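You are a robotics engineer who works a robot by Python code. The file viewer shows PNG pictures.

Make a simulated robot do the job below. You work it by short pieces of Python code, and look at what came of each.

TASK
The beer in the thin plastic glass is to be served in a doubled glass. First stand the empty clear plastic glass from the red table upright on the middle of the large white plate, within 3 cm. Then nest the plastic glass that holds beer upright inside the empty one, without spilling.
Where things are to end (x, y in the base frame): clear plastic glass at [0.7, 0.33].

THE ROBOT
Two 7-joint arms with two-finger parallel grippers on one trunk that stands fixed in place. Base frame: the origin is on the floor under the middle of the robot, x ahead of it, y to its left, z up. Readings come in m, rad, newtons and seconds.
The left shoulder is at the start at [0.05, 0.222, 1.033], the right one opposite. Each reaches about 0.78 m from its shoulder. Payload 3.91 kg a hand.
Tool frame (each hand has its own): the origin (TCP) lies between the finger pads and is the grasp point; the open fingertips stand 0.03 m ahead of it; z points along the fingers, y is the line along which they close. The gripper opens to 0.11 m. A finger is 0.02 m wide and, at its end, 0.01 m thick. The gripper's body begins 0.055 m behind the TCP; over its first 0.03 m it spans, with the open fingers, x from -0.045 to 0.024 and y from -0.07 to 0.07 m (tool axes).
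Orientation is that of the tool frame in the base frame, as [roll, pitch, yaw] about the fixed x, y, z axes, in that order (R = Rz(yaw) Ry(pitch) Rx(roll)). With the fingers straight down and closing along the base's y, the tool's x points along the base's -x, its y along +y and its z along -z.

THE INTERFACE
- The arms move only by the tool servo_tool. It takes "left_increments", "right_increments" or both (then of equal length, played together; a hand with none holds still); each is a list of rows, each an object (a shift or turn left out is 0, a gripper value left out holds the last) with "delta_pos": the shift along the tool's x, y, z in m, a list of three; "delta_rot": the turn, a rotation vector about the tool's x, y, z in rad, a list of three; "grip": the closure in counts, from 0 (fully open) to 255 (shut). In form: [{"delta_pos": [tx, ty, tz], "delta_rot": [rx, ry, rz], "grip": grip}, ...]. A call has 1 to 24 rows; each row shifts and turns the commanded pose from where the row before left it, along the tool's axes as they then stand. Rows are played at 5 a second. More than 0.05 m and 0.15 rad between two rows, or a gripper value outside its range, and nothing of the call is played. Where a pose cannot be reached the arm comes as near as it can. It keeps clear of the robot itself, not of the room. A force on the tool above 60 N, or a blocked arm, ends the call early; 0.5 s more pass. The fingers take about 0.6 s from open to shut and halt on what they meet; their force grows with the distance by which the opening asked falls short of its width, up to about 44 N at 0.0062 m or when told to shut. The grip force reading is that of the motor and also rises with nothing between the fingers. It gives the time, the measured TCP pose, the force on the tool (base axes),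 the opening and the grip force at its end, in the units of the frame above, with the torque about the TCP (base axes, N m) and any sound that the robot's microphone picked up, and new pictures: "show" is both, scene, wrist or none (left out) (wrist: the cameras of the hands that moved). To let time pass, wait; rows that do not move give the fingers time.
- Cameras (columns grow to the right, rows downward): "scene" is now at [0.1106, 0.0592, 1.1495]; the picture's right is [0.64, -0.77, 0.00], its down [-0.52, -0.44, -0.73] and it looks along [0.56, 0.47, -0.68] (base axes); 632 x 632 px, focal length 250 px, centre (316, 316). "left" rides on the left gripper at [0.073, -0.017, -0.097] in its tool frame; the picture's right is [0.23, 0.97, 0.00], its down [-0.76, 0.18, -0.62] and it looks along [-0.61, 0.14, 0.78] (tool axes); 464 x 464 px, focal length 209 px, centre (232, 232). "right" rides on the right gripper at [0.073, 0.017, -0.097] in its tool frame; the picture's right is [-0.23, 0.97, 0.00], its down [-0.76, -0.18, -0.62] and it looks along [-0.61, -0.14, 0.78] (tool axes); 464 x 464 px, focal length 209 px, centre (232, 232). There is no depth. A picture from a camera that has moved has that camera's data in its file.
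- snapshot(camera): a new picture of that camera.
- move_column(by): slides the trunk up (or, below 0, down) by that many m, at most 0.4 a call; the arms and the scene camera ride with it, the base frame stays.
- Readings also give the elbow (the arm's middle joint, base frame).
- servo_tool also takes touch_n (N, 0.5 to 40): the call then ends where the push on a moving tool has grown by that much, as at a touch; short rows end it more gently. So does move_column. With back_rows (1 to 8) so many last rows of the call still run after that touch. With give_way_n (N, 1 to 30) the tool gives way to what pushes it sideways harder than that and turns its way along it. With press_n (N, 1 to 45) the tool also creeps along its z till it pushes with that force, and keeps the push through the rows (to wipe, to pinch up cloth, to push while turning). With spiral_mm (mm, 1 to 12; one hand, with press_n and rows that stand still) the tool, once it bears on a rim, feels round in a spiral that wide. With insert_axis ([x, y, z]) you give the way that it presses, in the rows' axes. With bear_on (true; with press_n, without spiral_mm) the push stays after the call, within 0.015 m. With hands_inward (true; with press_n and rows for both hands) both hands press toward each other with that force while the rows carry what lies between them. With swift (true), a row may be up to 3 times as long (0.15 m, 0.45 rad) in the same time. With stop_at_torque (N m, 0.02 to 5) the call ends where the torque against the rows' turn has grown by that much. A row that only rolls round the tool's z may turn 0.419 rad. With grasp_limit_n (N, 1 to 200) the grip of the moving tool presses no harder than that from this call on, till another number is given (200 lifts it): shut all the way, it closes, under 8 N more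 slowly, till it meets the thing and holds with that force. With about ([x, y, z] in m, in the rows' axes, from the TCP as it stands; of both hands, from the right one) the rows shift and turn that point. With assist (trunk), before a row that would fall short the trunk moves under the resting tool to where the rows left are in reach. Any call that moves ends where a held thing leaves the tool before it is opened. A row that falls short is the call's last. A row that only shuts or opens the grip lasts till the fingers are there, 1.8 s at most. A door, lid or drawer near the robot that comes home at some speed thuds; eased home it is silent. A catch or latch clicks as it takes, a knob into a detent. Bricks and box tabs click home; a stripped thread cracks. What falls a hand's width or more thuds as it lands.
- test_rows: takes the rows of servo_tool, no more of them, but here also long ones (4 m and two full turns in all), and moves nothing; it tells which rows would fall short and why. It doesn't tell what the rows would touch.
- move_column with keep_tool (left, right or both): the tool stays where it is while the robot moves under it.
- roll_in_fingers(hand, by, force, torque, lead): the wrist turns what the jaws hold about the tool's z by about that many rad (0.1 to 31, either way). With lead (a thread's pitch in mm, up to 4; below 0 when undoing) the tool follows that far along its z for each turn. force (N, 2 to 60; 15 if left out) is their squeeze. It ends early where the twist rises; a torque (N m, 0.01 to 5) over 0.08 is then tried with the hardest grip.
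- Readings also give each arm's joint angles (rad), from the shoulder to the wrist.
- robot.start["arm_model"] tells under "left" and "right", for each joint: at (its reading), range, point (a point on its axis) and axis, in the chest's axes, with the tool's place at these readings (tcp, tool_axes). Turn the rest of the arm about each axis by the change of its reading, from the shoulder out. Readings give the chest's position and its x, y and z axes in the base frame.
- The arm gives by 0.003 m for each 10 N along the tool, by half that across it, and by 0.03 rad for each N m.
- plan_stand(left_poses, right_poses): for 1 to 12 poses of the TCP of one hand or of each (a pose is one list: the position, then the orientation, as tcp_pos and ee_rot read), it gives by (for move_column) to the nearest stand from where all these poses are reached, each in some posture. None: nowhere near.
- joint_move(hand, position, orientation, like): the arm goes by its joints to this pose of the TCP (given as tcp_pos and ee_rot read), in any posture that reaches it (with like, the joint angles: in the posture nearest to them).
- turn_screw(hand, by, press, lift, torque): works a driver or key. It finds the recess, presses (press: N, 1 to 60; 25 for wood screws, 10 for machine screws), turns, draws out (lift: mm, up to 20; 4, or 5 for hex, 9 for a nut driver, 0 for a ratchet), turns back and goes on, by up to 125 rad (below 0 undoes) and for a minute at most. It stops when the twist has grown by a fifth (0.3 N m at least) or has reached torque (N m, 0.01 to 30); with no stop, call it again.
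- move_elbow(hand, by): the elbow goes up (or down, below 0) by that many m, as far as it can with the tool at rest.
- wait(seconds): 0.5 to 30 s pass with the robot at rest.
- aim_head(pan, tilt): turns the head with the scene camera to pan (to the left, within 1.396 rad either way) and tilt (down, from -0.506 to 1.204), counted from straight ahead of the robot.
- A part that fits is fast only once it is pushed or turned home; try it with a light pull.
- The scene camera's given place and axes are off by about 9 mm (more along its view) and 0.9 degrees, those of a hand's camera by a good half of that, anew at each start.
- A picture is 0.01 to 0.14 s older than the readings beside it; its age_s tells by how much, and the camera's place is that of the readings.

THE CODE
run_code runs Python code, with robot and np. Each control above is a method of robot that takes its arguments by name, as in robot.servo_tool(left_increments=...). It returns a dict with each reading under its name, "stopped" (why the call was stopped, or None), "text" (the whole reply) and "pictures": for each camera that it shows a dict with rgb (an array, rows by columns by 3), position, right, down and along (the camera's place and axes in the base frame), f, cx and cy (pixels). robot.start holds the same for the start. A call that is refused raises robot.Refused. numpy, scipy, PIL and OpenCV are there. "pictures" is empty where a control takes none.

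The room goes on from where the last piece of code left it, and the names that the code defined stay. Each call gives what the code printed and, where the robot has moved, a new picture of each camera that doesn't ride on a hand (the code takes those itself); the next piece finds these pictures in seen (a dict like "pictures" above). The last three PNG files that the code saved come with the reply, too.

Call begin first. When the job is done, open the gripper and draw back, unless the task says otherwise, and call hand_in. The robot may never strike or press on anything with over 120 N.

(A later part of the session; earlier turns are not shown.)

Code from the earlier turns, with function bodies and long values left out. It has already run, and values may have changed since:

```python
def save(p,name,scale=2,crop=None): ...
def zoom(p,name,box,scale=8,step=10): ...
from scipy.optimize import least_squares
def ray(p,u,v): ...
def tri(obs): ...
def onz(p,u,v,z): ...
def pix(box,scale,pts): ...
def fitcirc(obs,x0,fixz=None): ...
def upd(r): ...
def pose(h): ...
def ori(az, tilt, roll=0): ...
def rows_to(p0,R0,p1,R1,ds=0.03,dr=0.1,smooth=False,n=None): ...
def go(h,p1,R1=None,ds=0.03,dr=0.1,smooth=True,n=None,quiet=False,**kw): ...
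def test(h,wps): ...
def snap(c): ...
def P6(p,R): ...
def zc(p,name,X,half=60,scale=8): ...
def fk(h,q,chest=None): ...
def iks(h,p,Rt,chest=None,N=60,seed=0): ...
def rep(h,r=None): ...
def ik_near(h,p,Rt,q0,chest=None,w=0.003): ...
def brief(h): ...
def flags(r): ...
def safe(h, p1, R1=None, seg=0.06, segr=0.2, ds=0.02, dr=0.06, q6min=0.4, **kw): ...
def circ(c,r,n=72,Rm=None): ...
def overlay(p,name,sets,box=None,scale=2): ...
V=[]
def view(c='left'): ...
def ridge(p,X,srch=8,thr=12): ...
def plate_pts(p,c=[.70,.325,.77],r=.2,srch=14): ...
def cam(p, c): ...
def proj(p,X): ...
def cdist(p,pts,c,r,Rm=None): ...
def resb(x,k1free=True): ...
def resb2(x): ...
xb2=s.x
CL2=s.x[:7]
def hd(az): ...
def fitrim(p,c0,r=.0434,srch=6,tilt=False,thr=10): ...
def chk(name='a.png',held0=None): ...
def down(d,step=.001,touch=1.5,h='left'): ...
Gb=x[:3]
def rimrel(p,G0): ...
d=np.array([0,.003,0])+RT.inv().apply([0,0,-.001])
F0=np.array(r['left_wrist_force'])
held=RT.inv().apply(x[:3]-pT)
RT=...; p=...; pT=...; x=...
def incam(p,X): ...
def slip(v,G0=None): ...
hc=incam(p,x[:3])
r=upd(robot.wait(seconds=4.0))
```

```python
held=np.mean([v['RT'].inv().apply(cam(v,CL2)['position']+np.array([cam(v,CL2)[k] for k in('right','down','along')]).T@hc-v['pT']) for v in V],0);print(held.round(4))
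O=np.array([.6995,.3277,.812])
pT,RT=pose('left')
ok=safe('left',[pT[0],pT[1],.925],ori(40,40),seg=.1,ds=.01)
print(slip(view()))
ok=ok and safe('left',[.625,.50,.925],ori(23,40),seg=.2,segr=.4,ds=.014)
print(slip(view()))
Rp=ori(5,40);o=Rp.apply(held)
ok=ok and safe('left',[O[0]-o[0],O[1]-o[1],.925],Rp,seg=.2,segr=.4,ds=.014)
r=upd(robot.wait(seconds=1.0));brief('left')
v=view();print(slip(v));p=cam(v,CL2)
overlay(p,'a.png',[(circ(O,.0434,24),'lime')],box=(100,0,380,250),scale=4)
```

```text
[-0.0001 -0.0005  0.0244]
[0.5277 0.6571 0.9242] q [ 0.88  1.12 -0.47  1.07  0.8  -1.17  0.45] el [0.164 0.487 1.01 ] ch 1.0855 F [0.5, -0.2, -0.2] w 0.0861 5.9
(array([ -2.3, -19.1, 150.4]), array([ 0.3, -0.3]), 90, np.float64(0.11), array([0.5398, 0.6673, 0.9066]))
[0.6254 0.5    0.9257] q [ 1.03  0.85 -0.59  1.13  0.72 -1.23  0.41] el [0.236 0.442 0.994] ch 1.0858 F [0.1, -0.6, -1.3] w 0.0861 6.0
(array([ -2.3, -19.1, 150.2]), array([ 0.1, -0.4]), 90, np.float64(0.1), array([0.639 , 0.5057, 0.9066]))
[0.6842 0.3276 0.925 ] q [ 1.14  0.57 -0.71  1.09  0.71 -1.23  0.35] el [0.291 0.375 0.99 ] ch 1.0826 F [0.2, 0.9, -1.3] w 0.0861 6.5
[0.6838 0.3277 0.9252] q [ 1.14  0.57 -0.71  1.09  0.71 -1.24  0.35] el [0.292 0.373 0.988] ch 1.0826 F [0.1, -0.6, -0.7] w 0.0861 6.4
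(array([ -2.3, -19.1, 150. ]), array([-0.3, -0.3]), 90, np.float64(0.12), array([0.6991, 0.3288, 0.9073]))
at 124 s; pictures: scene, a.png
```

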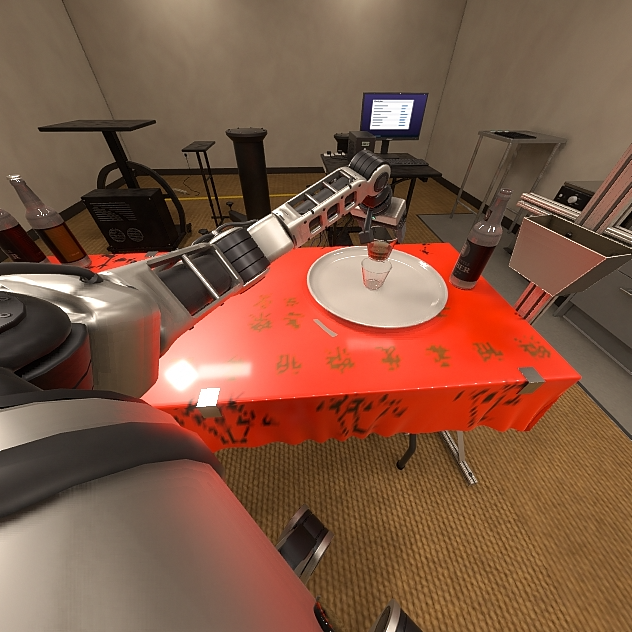

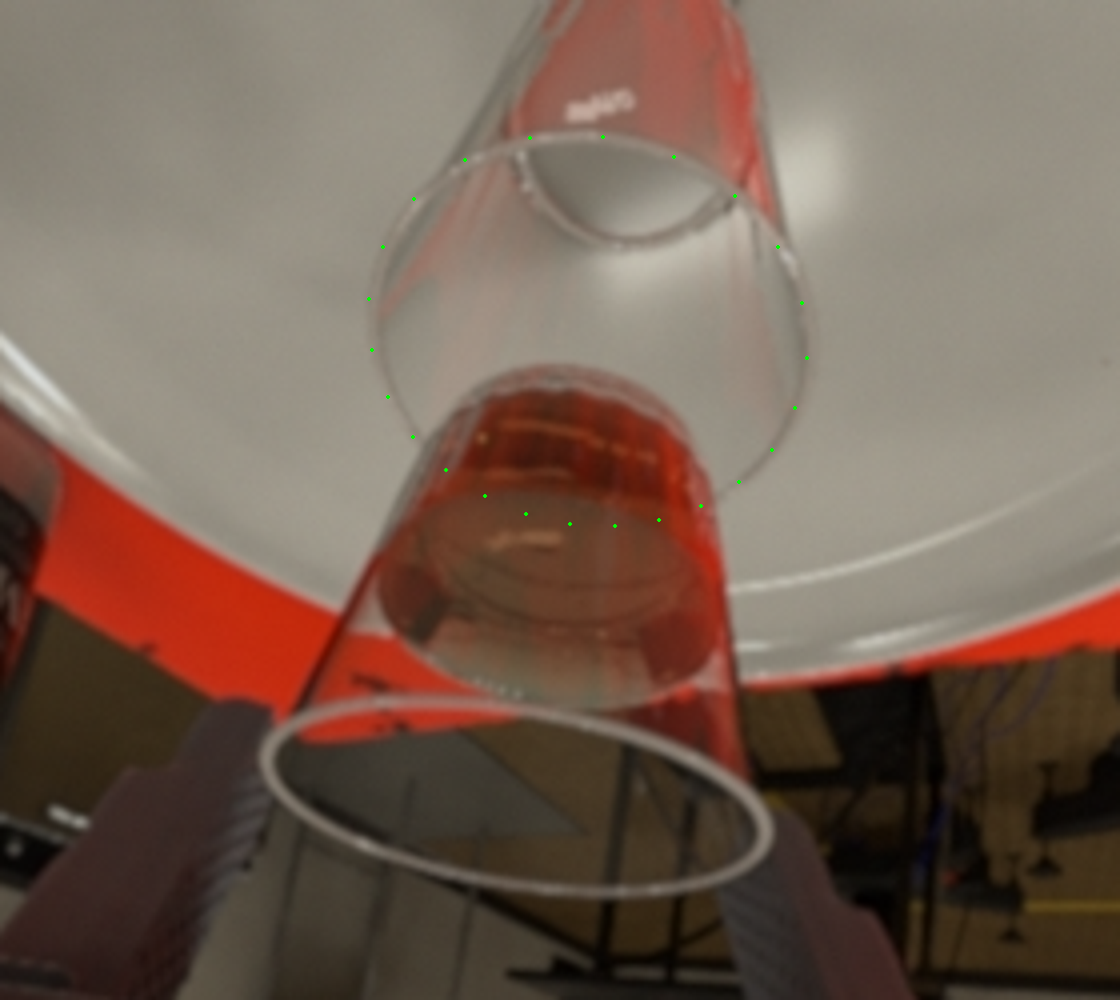

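```python
pT,RT=pose('left')
def dn(d,n,lat=(0,0),touch=None):
    p0,R0=pose('left');s=np.diff((1-np.cos(np.pi*np.linspace(0,1,n+1)))/2);v=R0.inv().apply([lat[0],lat[1],-d])
    rows=[{'delta_pos':list(map(float,v*k))} for k in s]
    t=robot.test_rows(left_increments=rows)['text']
    assert 'every row is in reach' in t,t
    r=upd(robot.servo_tool(left_increments=rows,**({'touch_n':touch} if touch else {})));rep('left');return r
r=dn(.06,16,lat=(0,0),touch=2.5)
v=view();print(slip(v));p=cam(v,CL2)
overlay(p,'a.png',[(circ(O,.0434,24),'lime')],box=(120,60,340,250),scale=5)
```

```text
left pos [0.6835 0.3263 0.8674] z [ 0.641  0.053 -0.765] y [-0.09   0.996 -0.006] F [-0.1, -0.2, -0.1] w 0.0861 gf 6.8 
   q [1.04, 0.555, -0.719, 1.063, 0.672, -1.115, 0.365] elbow [0.2834, 0.3687, 0.9624] chest 1.0826 stop None
(array([ -2.7, -18.8, 151. ]), array([-0.1,  0.5]), 73, np.float64(0.26), array([0.7   , 0.3264, 0.8476]))
at 128 s; pictures: scene, a.png
```

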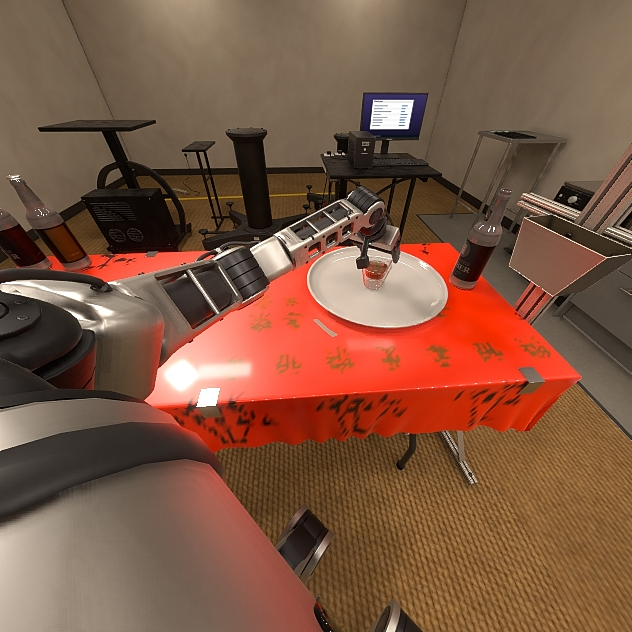

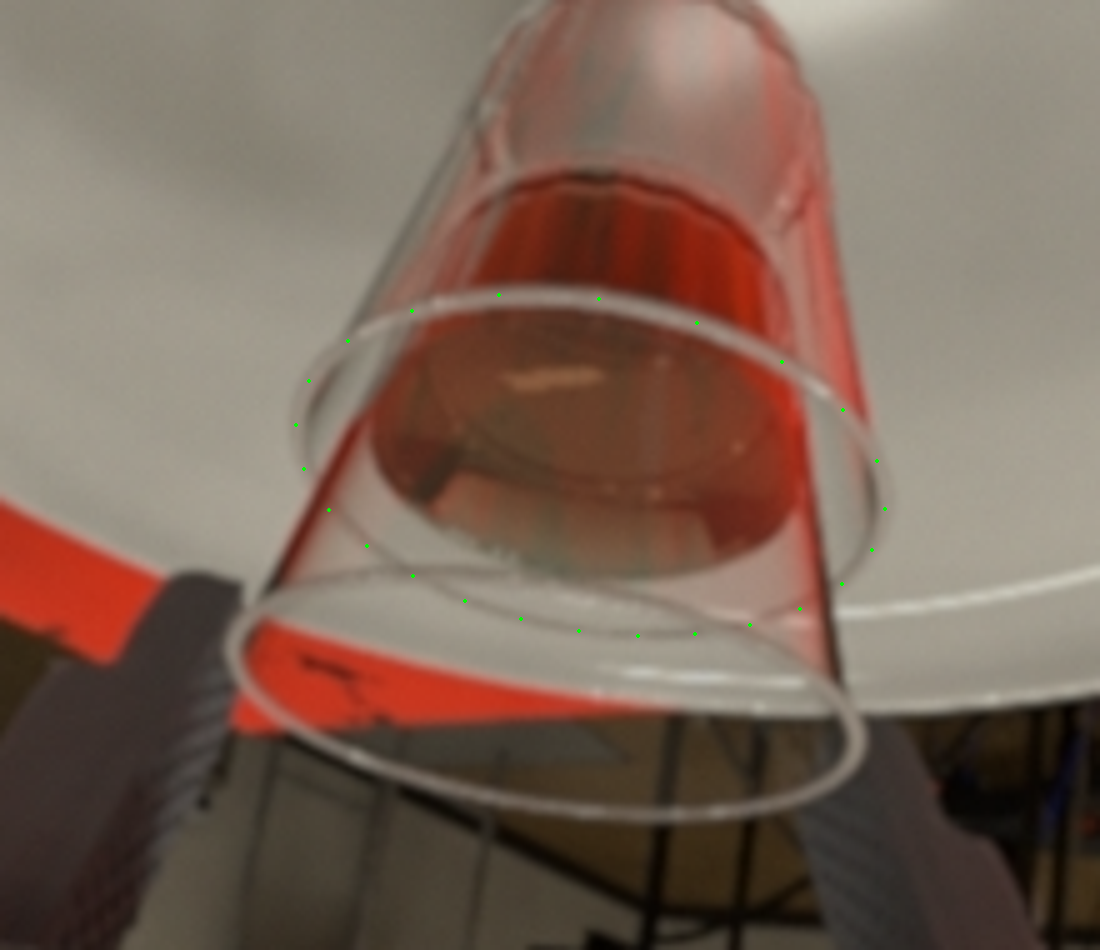

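```python
r=dn(.019,12,lat=(0,.0016),touch=2.5)
r=upd(robot.wait(seconds=1.0));brief('left')
v=view();print(slip(v));p=cam(v,CL2)
overlay(p,'a.png',[(circ(O,.0434,24),'lime')],box=(120,60,340,250),scale=5)
```

```text
left pos [0.6827 0.3283 0.8474] z [ 0.641  0.053 -0.765] y [-0.09   0.996 -0.006] F [-0.2, -0.6, -0.8] w 0.0861 gf 6.1 
   q [1.011, 0.552, -0.719, 1.044, 0.663, -1.072, 0.361] elbow [0.2789, 0.3672, 0.9579] chest 1.0826 stop None
[0.6828 0.3284 0.8477] q [ 1.01  0.55 -0.72  1.04  0.66 -1.07  0.36] el [0.279 0.367 0.958] ch 1.0826 F [0.5, 1.1, -0.9] w 0.0861 6.3
(array([ -2.5, -19.1, 149.8]), array([-0.3, -0.2]), 59, np.float64(0.13), array([0.6982, 0.3286, 0.8279]))
at 131 s; pictures: scene, a.png
```

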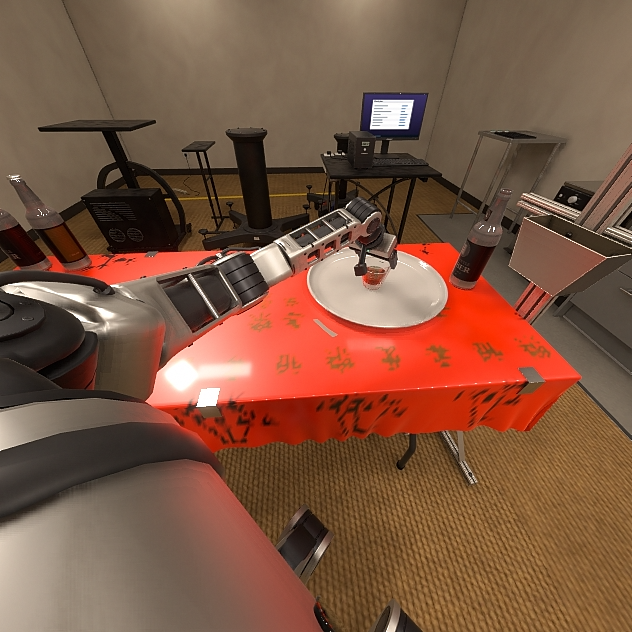

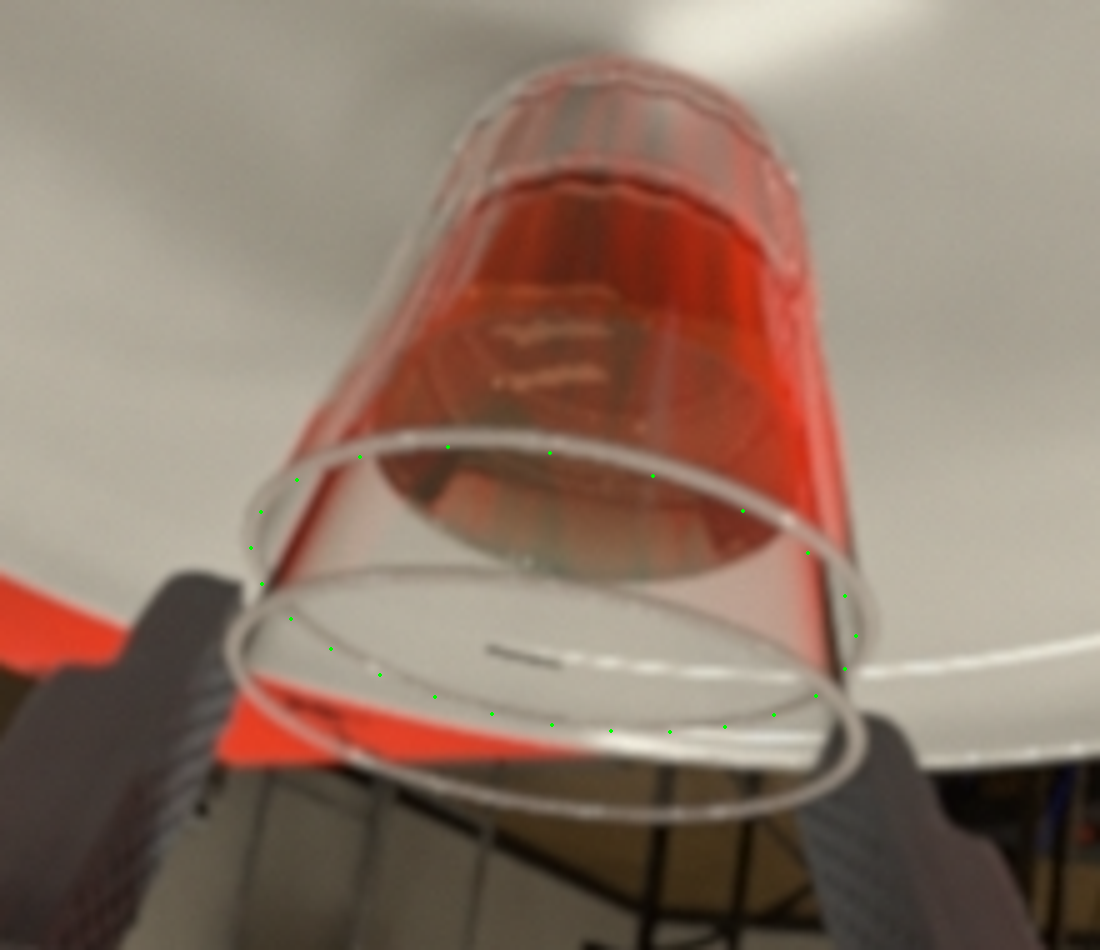

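```python
a=np.array(pix((120,60),5,[(250,530),(277,485),(340,452),(450,437),(560,445),(660,468),(790,522),(848,578),(868,620),(850,665),(800,698),(720,720),(620,722),(500,706),(400,672),(300,615)]))
s=least_squares(lambda x:cdist(p,a,x,.0434),O,x_scale=.001);print('outer',s.x.round(4),np.abs(s.fun).max())
inner=p['position']+np.array([p['right'],p['down'],p['along']]).T@hc;print('inner',inner.round(4),'diff',(s.x-inner).round(4))
```

```text
outer [0.6984 0.328  0.8111] 0.9403272467145104
inner [0.6987 0.3289 0.8277] diff [-0.0003 -0.0009 -0.0166]
at 131 s; pictures: none, as the robot has not moved
```

```python
r=down(.012,step=.0006,touch=1.6)
r=upd(robot.wait(seconds=1.5));brief('left')
v=view();print(slip(v));p=cam(v,CL2)
zoom(v,'a.png',(120,60,340,250),5)
```

```text
left pos [0.6833 0.3286 0.8449] z [ 0.642  0.056 -0.765] y [-0.092  0.996 -0.004] F [0.3, -0.5, 0.5] w 0.0861 gf 6.4 
   q [1.009, 0.548, -0.719, 1.037, 0.661, -1.065, 0.358] elbow [0.2808, 0.3649, 0.9541] chest 1.0826 stop stopped in row 6 (left hand): the force on the tool changed by as much as was asked; the commanded pose now lies on the row's line, as far along as the tool got
   !! stopped in row 6 (left hand): the force on the tool changed by as much as was asked; the commanded pose now lies on the row's line, as far along as the tool got
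[0.6833 0.3286 0.8449] q [ 1.01  0.55 -0.72  1.04  0.66 -1.06  0.36] el [0.281 0.365 0.954] ch 1.0826 F [0.1, -0.1, 0.5] w 0.0861 6.5
(array([ -2.4, -19.4, 149.5]), array([-0.1, -0.8]), 60, np.float64(0.17), array([0.6993, 0.3283, 0.8259]))
at 135 s; pictures: scene, a.png
```

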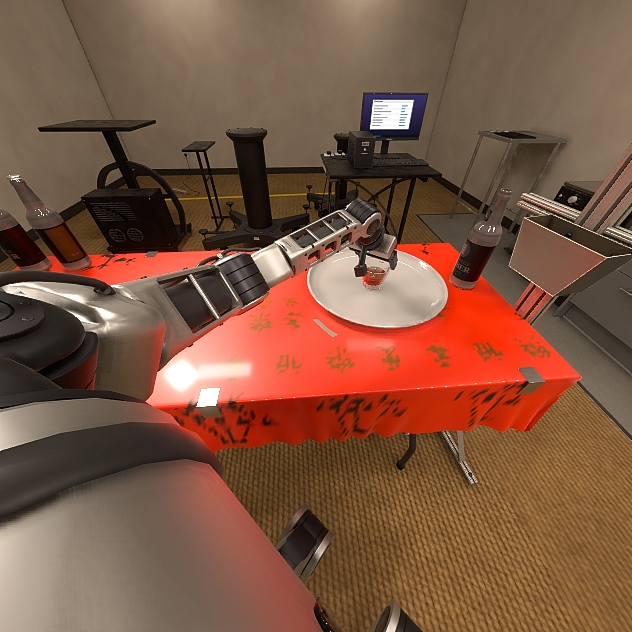

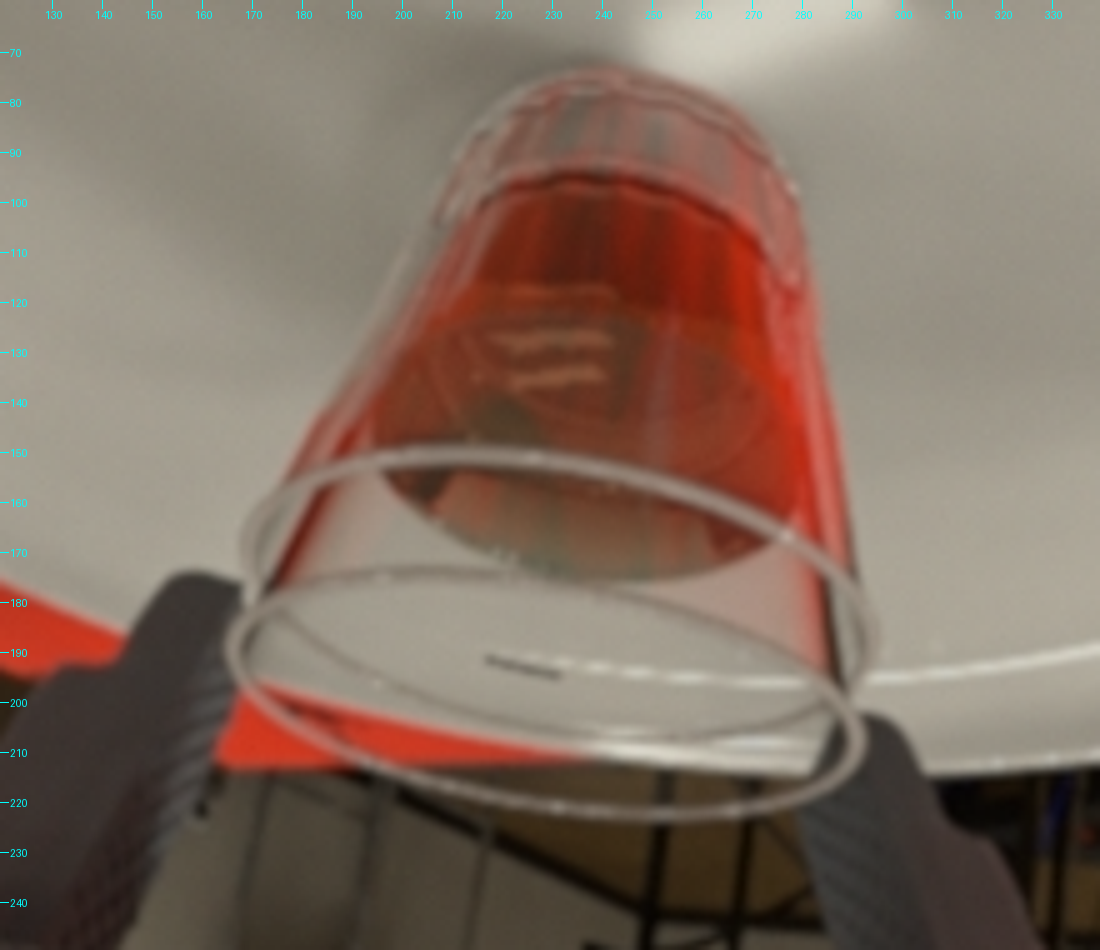

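```python
r=down(.004,step=.0004,touch=1.8)
r=upd(robot.wait(seconds=1.5));brief('left')
v=view();print(slip(v));p=cam(v,CL2)
zoom(v,'a.png',(120,60,340,250),5)
```

```text
left pos [0.6832 0.3286 0.8448] z [ 0.642  0.055 -0.765] y [-0.09   0.996 -0.004] F [0.3, -0.8, -0.3] w 0.0861 gf 6.3 
   q [1.009, 0.548, -0.719, 1.037, 0.661, -1.065, 0.36] elbow [0.2808, 0.3649, 0.9541] chest 1.0826 stop stopped in row 6 (left hand): the force on the tool changed by as much as was asked; the commanded pose now lies on the row's line, as far along as the tool got
   !! stopped in row 6 (left hand): the force on the tool changed by as much as was asked; the commanded pose now lies on the row's line, as far along as the tool got
[0.6833 0.3286 0.8448] q [ 1.01  0.55 -0.72  1.04  0.66 -1.06  0.36] el [0.281 0.365 0.954] ch 1.0826 F [-0.4, -0.4, 0.0] w 0.0861 7.0
(array([ -2.4, -19.4, 149.5]), array([-0.2, -0.8]), 60, np.float64(0.17), array([0.6993, 0.3283, 0.8259]))
at 138 s; pictures: scene, a.png
```

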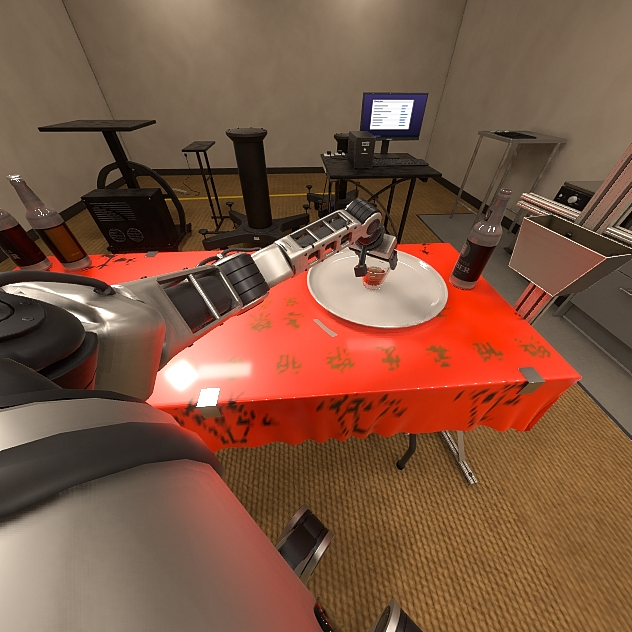

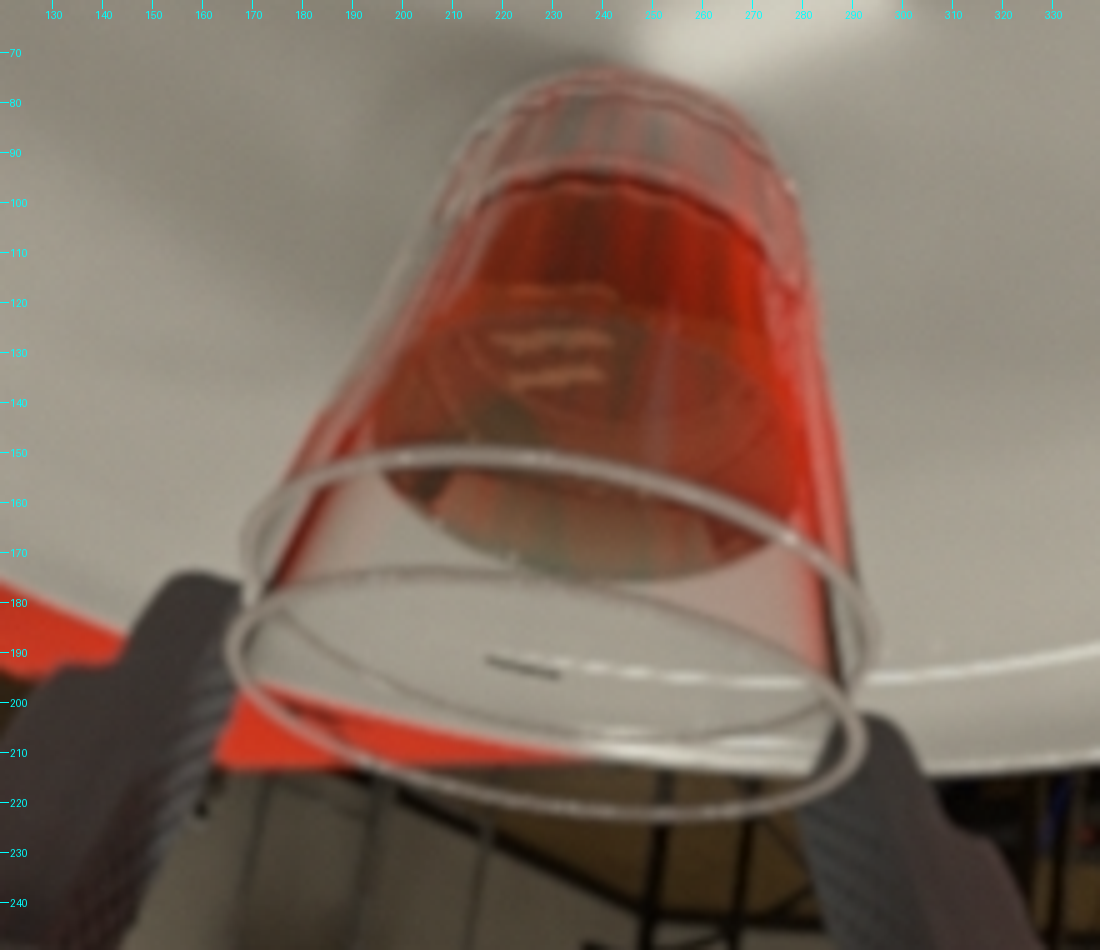

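```python
r=upd(robot.servo_tool(left_increments=[{'grip':g} for g in (52,48,44,38,30,20,10,0,0)]));rep('left')
r=upd(robot.wait(seconds=1.5));brief('left')
v=view();zoom(v,'a.png',(120,60,340,250),5)
```

```text
left pos [0.6833 0.3285 0.8449] z [ 0.642  0.055 -0.765] y [-0.09   0.996 -0.004] F [0.0, 0.1, 0.0] w 0.1102 gf 0.2 
   q [1.009, 0.546, -0.719, 1.037, 0.661, -1.066, 0.358] elbow [0.2808, 0.3649, 0.9541] chest 1.0826 stop None
[0.6833 0.3285 0.8449] q [ 1.01  0.55 -0.72  1.04  0.66 -1.07  0.36] el [0.281 0.365 0.954] ch 1.0826 F [-0.1, 0.6, -0.4] w 0.1102 0.1
at 142 s; pictures: scene, a.png
```

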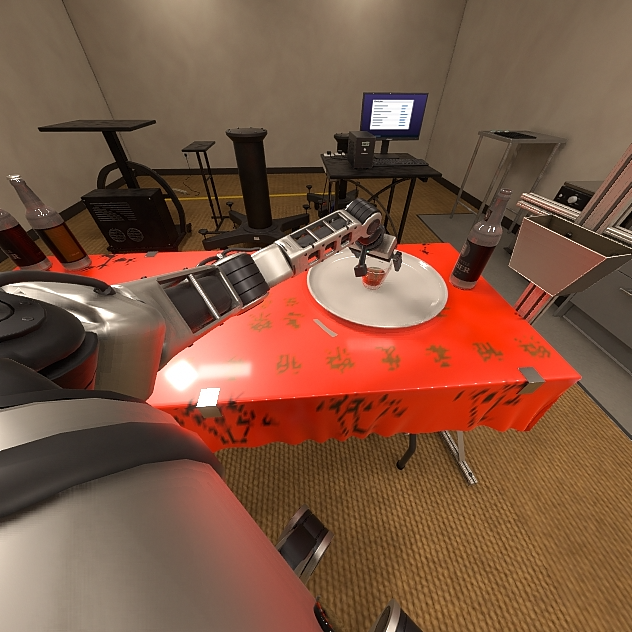

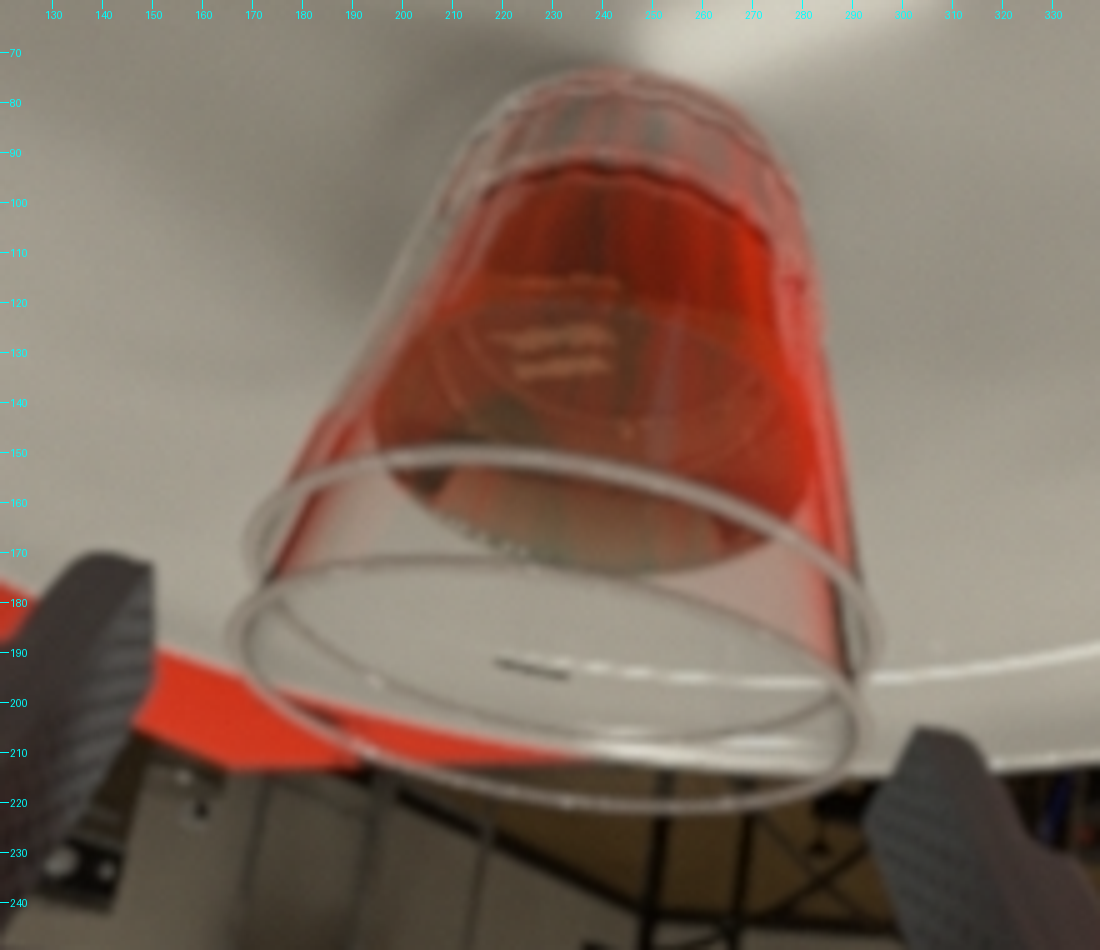

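```python
r=upd(robot.move_column(by=0.06));brief('left')
va=view();pa=cam(va,CL2)
overlay(pa,'a.png',[(circ([.699,.3285,.8115],.0434,24),'lime'),(circ([.699,.3285,.8245],.0434,24),'cyan')],box=(140,0,340,190),scale=5)
r=upd(robot.move_column(by=0.04));brief('left')
ok=safe('left',[.56,.33,.99],ori(3,25))
vb=view();pb=cam(vb,CL2)
overlay(pb,'b.png',[(circ([.699,.3285,.8245],.0434,12),'cyan'),(circ(xb2[11:14],xb2[14],36),'blue')],box=(0,0,464,300),scale=2.6)
pl=plate_pts(pb);s=least_squares(lambda x:cdist(pb,pl,[x[0],x[1],.7635],.2044),[.70,.327],x_scale=.001,loss='soft_l1');print('plate',s.x.round(4),len(pl))
```

```text
[0.684  0.3284 0.9037] q [ 1.01  0.55 -0.72  1.04  0.66 -1.07  0.36] el [0.277 0.368 1.015] ch 1.1408 F [-0.1, 1.1, -0.2] w 0.1102 0.1
[0.6834 0.3279 0.9457] q [ 1.01  0.55 -0.72  1.04  0.66 -1.07  0.36] el [0.28  0.364 1.056] ch 1.1817 F [-1.1, 0.2, 0.3] w 0.1102 0.1
[0.641  0.3288 0.9595] q [ 0.96  0.65 -0.7   1.26  0.72 -1.25  0.4 ] el [0.258 0.39  1.052] ch 1.1818 F [0.4, -0.2, 0.5] w 0.1102 0.1
[0.6028 0.3287 0.9748] q [ 0.94  0.73 -0.67  1.42  0.81 -1.42  0.43] el [0.245 0.414 1.06 ] ch 1.1818 F [-0.2, -0.2, -0.6] w 0.1102 0.1
[0.5582 0.329  0.9894] q [ 0.91  0.81 -0.63  1.58  0.89 -1.56  0.48] el [0.228 0.428 1.062] ch 1.1818 F [0.0, -0.1, -0.5] w 0.1102 0.0
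plate [0.7029 0.3279] 64
at 148 s; pictures: scene, a.png, b.png
```

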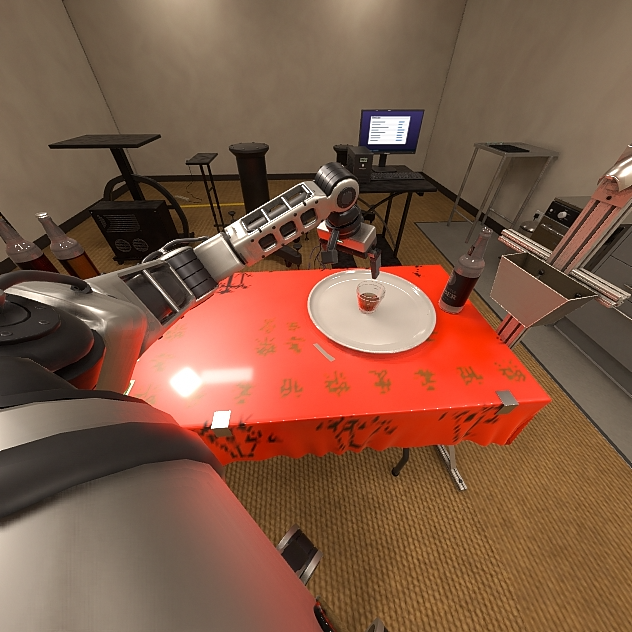

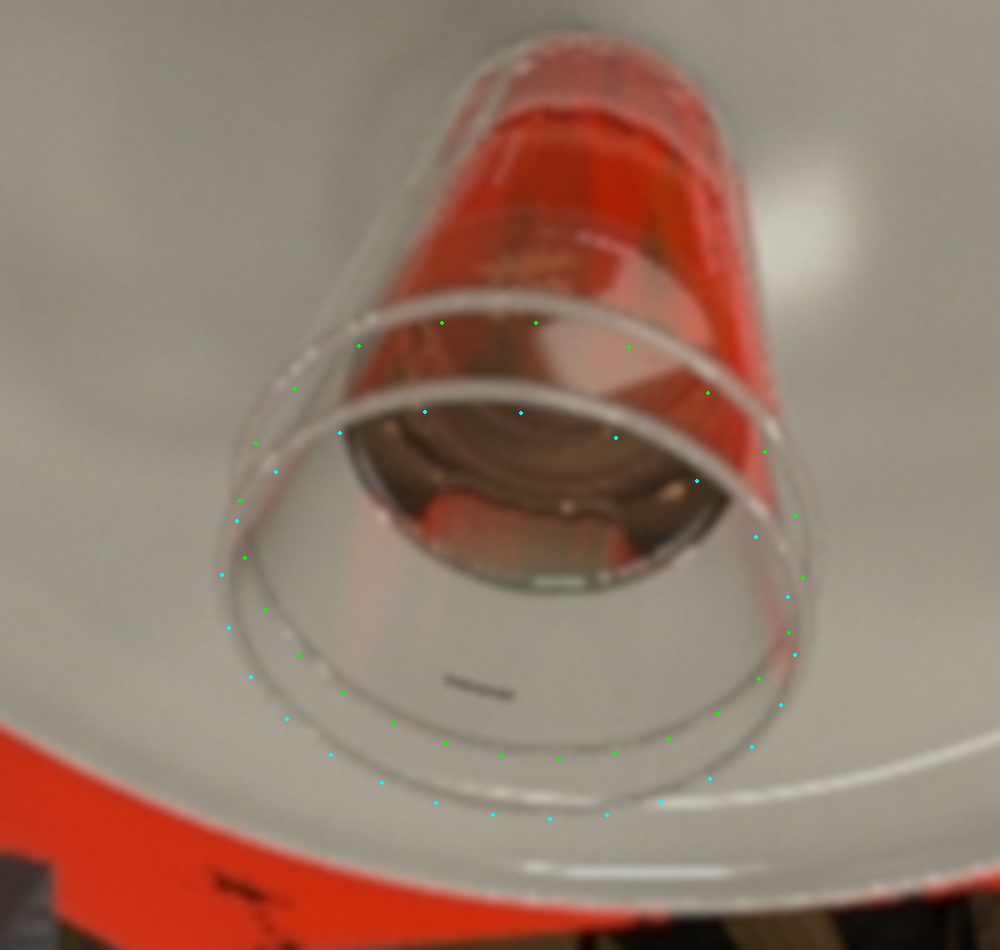

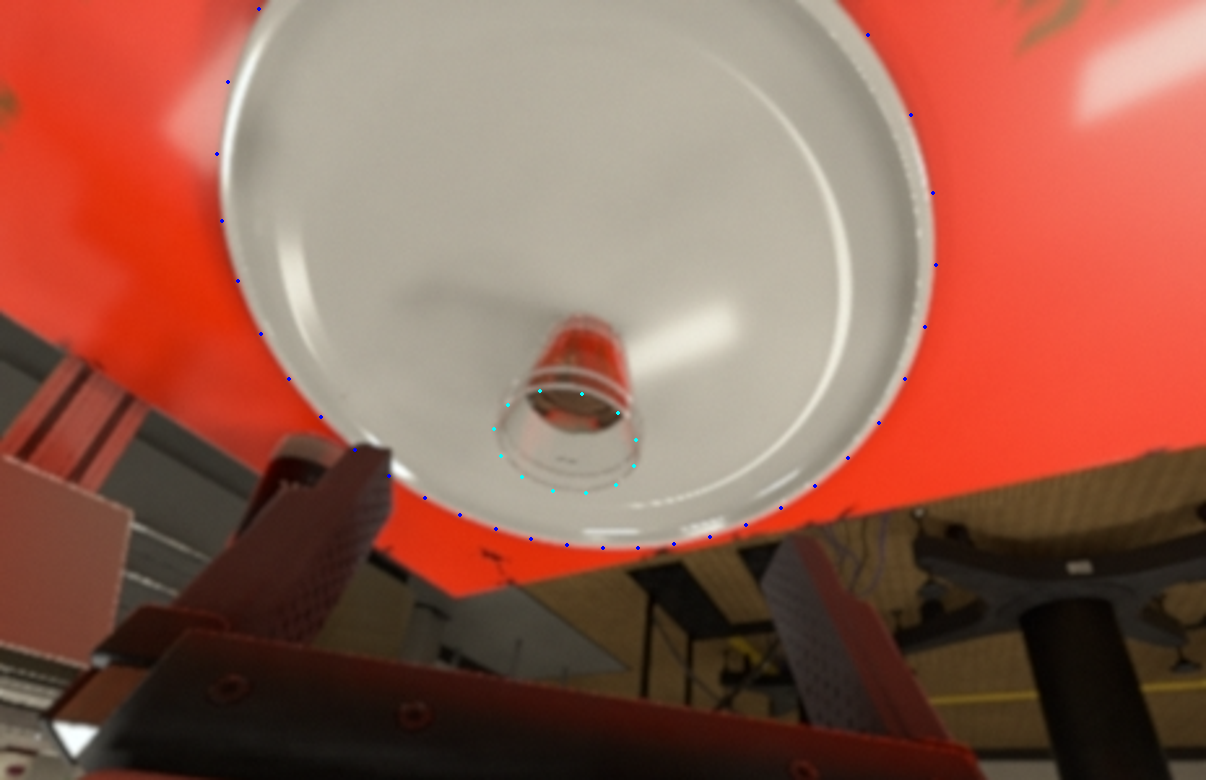

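```python
ok=safe('left',[.44,.54,1.0],ori(40,10))
r=upd(robot.wait(seconds=3));rep('left')
vc=view();overlay(cam(vc,CL2),'a.png',[(np.array([[.459,.689,.742],[.54,.665,.742]]),'cyan')],box=(0,0,464,290),scale=2.6)
Sx=snap('scene');zoom(Sx,'b.png',(190,240,480,370),4)
```

```text
[0.5359 0.3723 0.992 ] q [ 0.87  0.91 -0.59  1.59  0.95 -1.59  0.54] el [0.207 0.453 1.073] ch 1.183 F [-0.3, 0.7, -0.3] w 0.1102 0.1
[0.512  0.4127 0.995 ] q [ 0.83  1.   -0.54  1.59  1.   -1.64  0.6 ] el [0.187 0.466 1.082] ch 1.1829 F [0.2, 0.4, 0.6] w 0.1102 0.1
[0.4867 0.4566 0.9949] q [ 0.78  1.08 -0.49  1.56  1.06 -1.67  0.63] el [0.167 0.481 1.091] ch 1.1829 F [-0.5, -0.6, 0.3] w 0.1102 0.1
[0.4619 0.4995 0.9972] q [ 0.74  1.16 -0.44  1.51  1.1  -1.69  0.67] el [0.149 0.493 1.102] ch 1.1829 F [-0.7, -0.4, 0.2] w 0.1102 0.0
[0.4428 0.5398 1.0016] q [ 0.73  1.22 -0.41  1.42  1.13 -1.72  0.67] el [0.139 0.496 1.111] ch 1.1829 F [0.4, -0.3, 0.2] w 0.1102 0.1
left pos [0.443  0.5396 1.0014] z [ 0.138  0.111 -0.984] y [-0.639  0.769 -0.003] F [0.0, 0.2, 0.4] w 0.1102 gf 0.1 
   q [0.73, 1.213, -0.415, 1.417, 1.131, -1.719, 0.667] elbow [0.1386, 0.4962, 1.111] chest 1.1829 stop None
at 157 s; pictures: scene, a.png, b.png
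```

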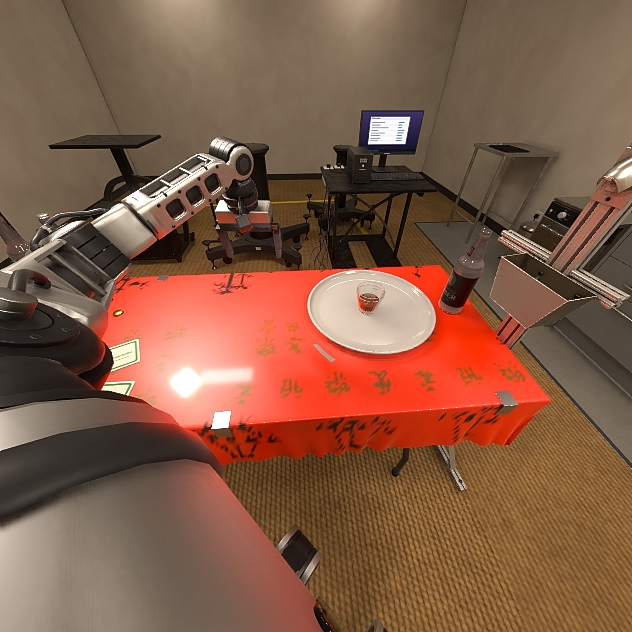

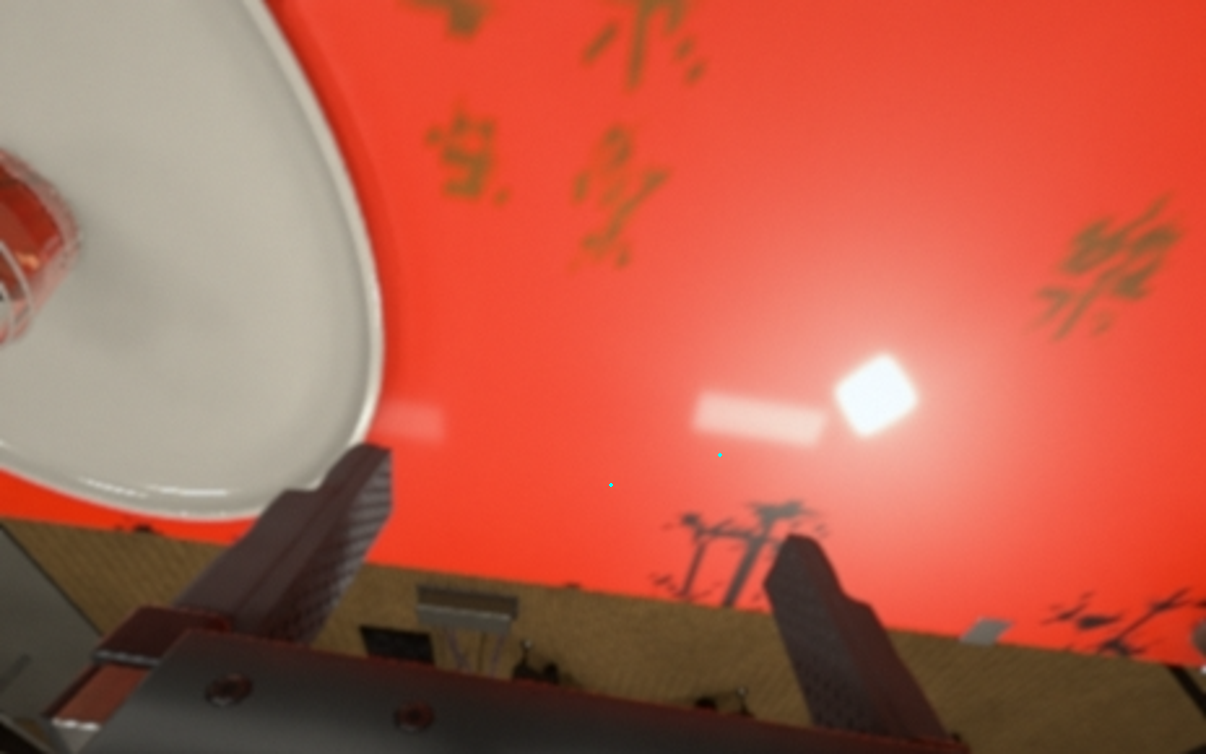

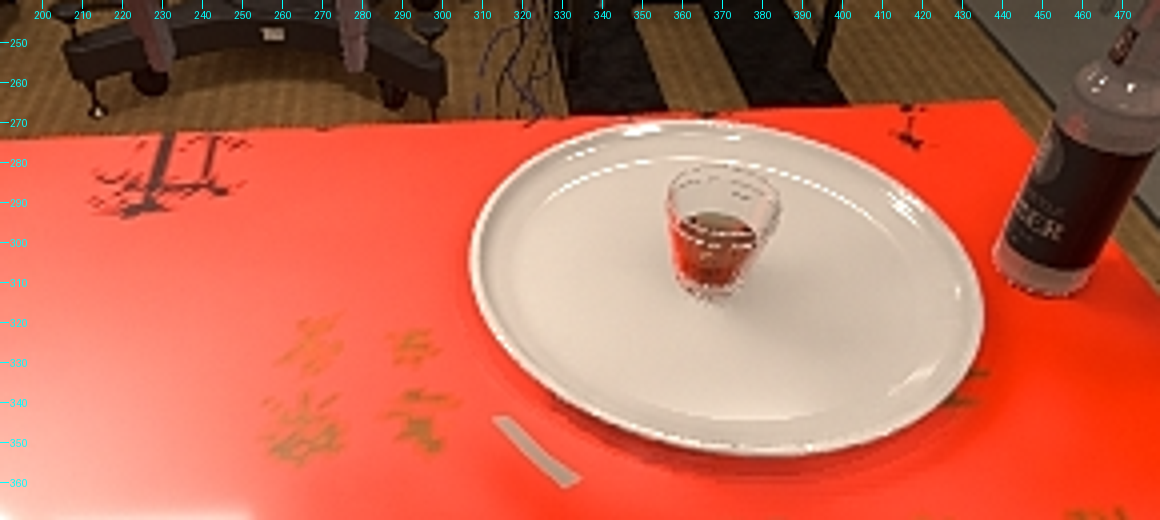

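Request:
hand_in()

```text
Handed in.
```

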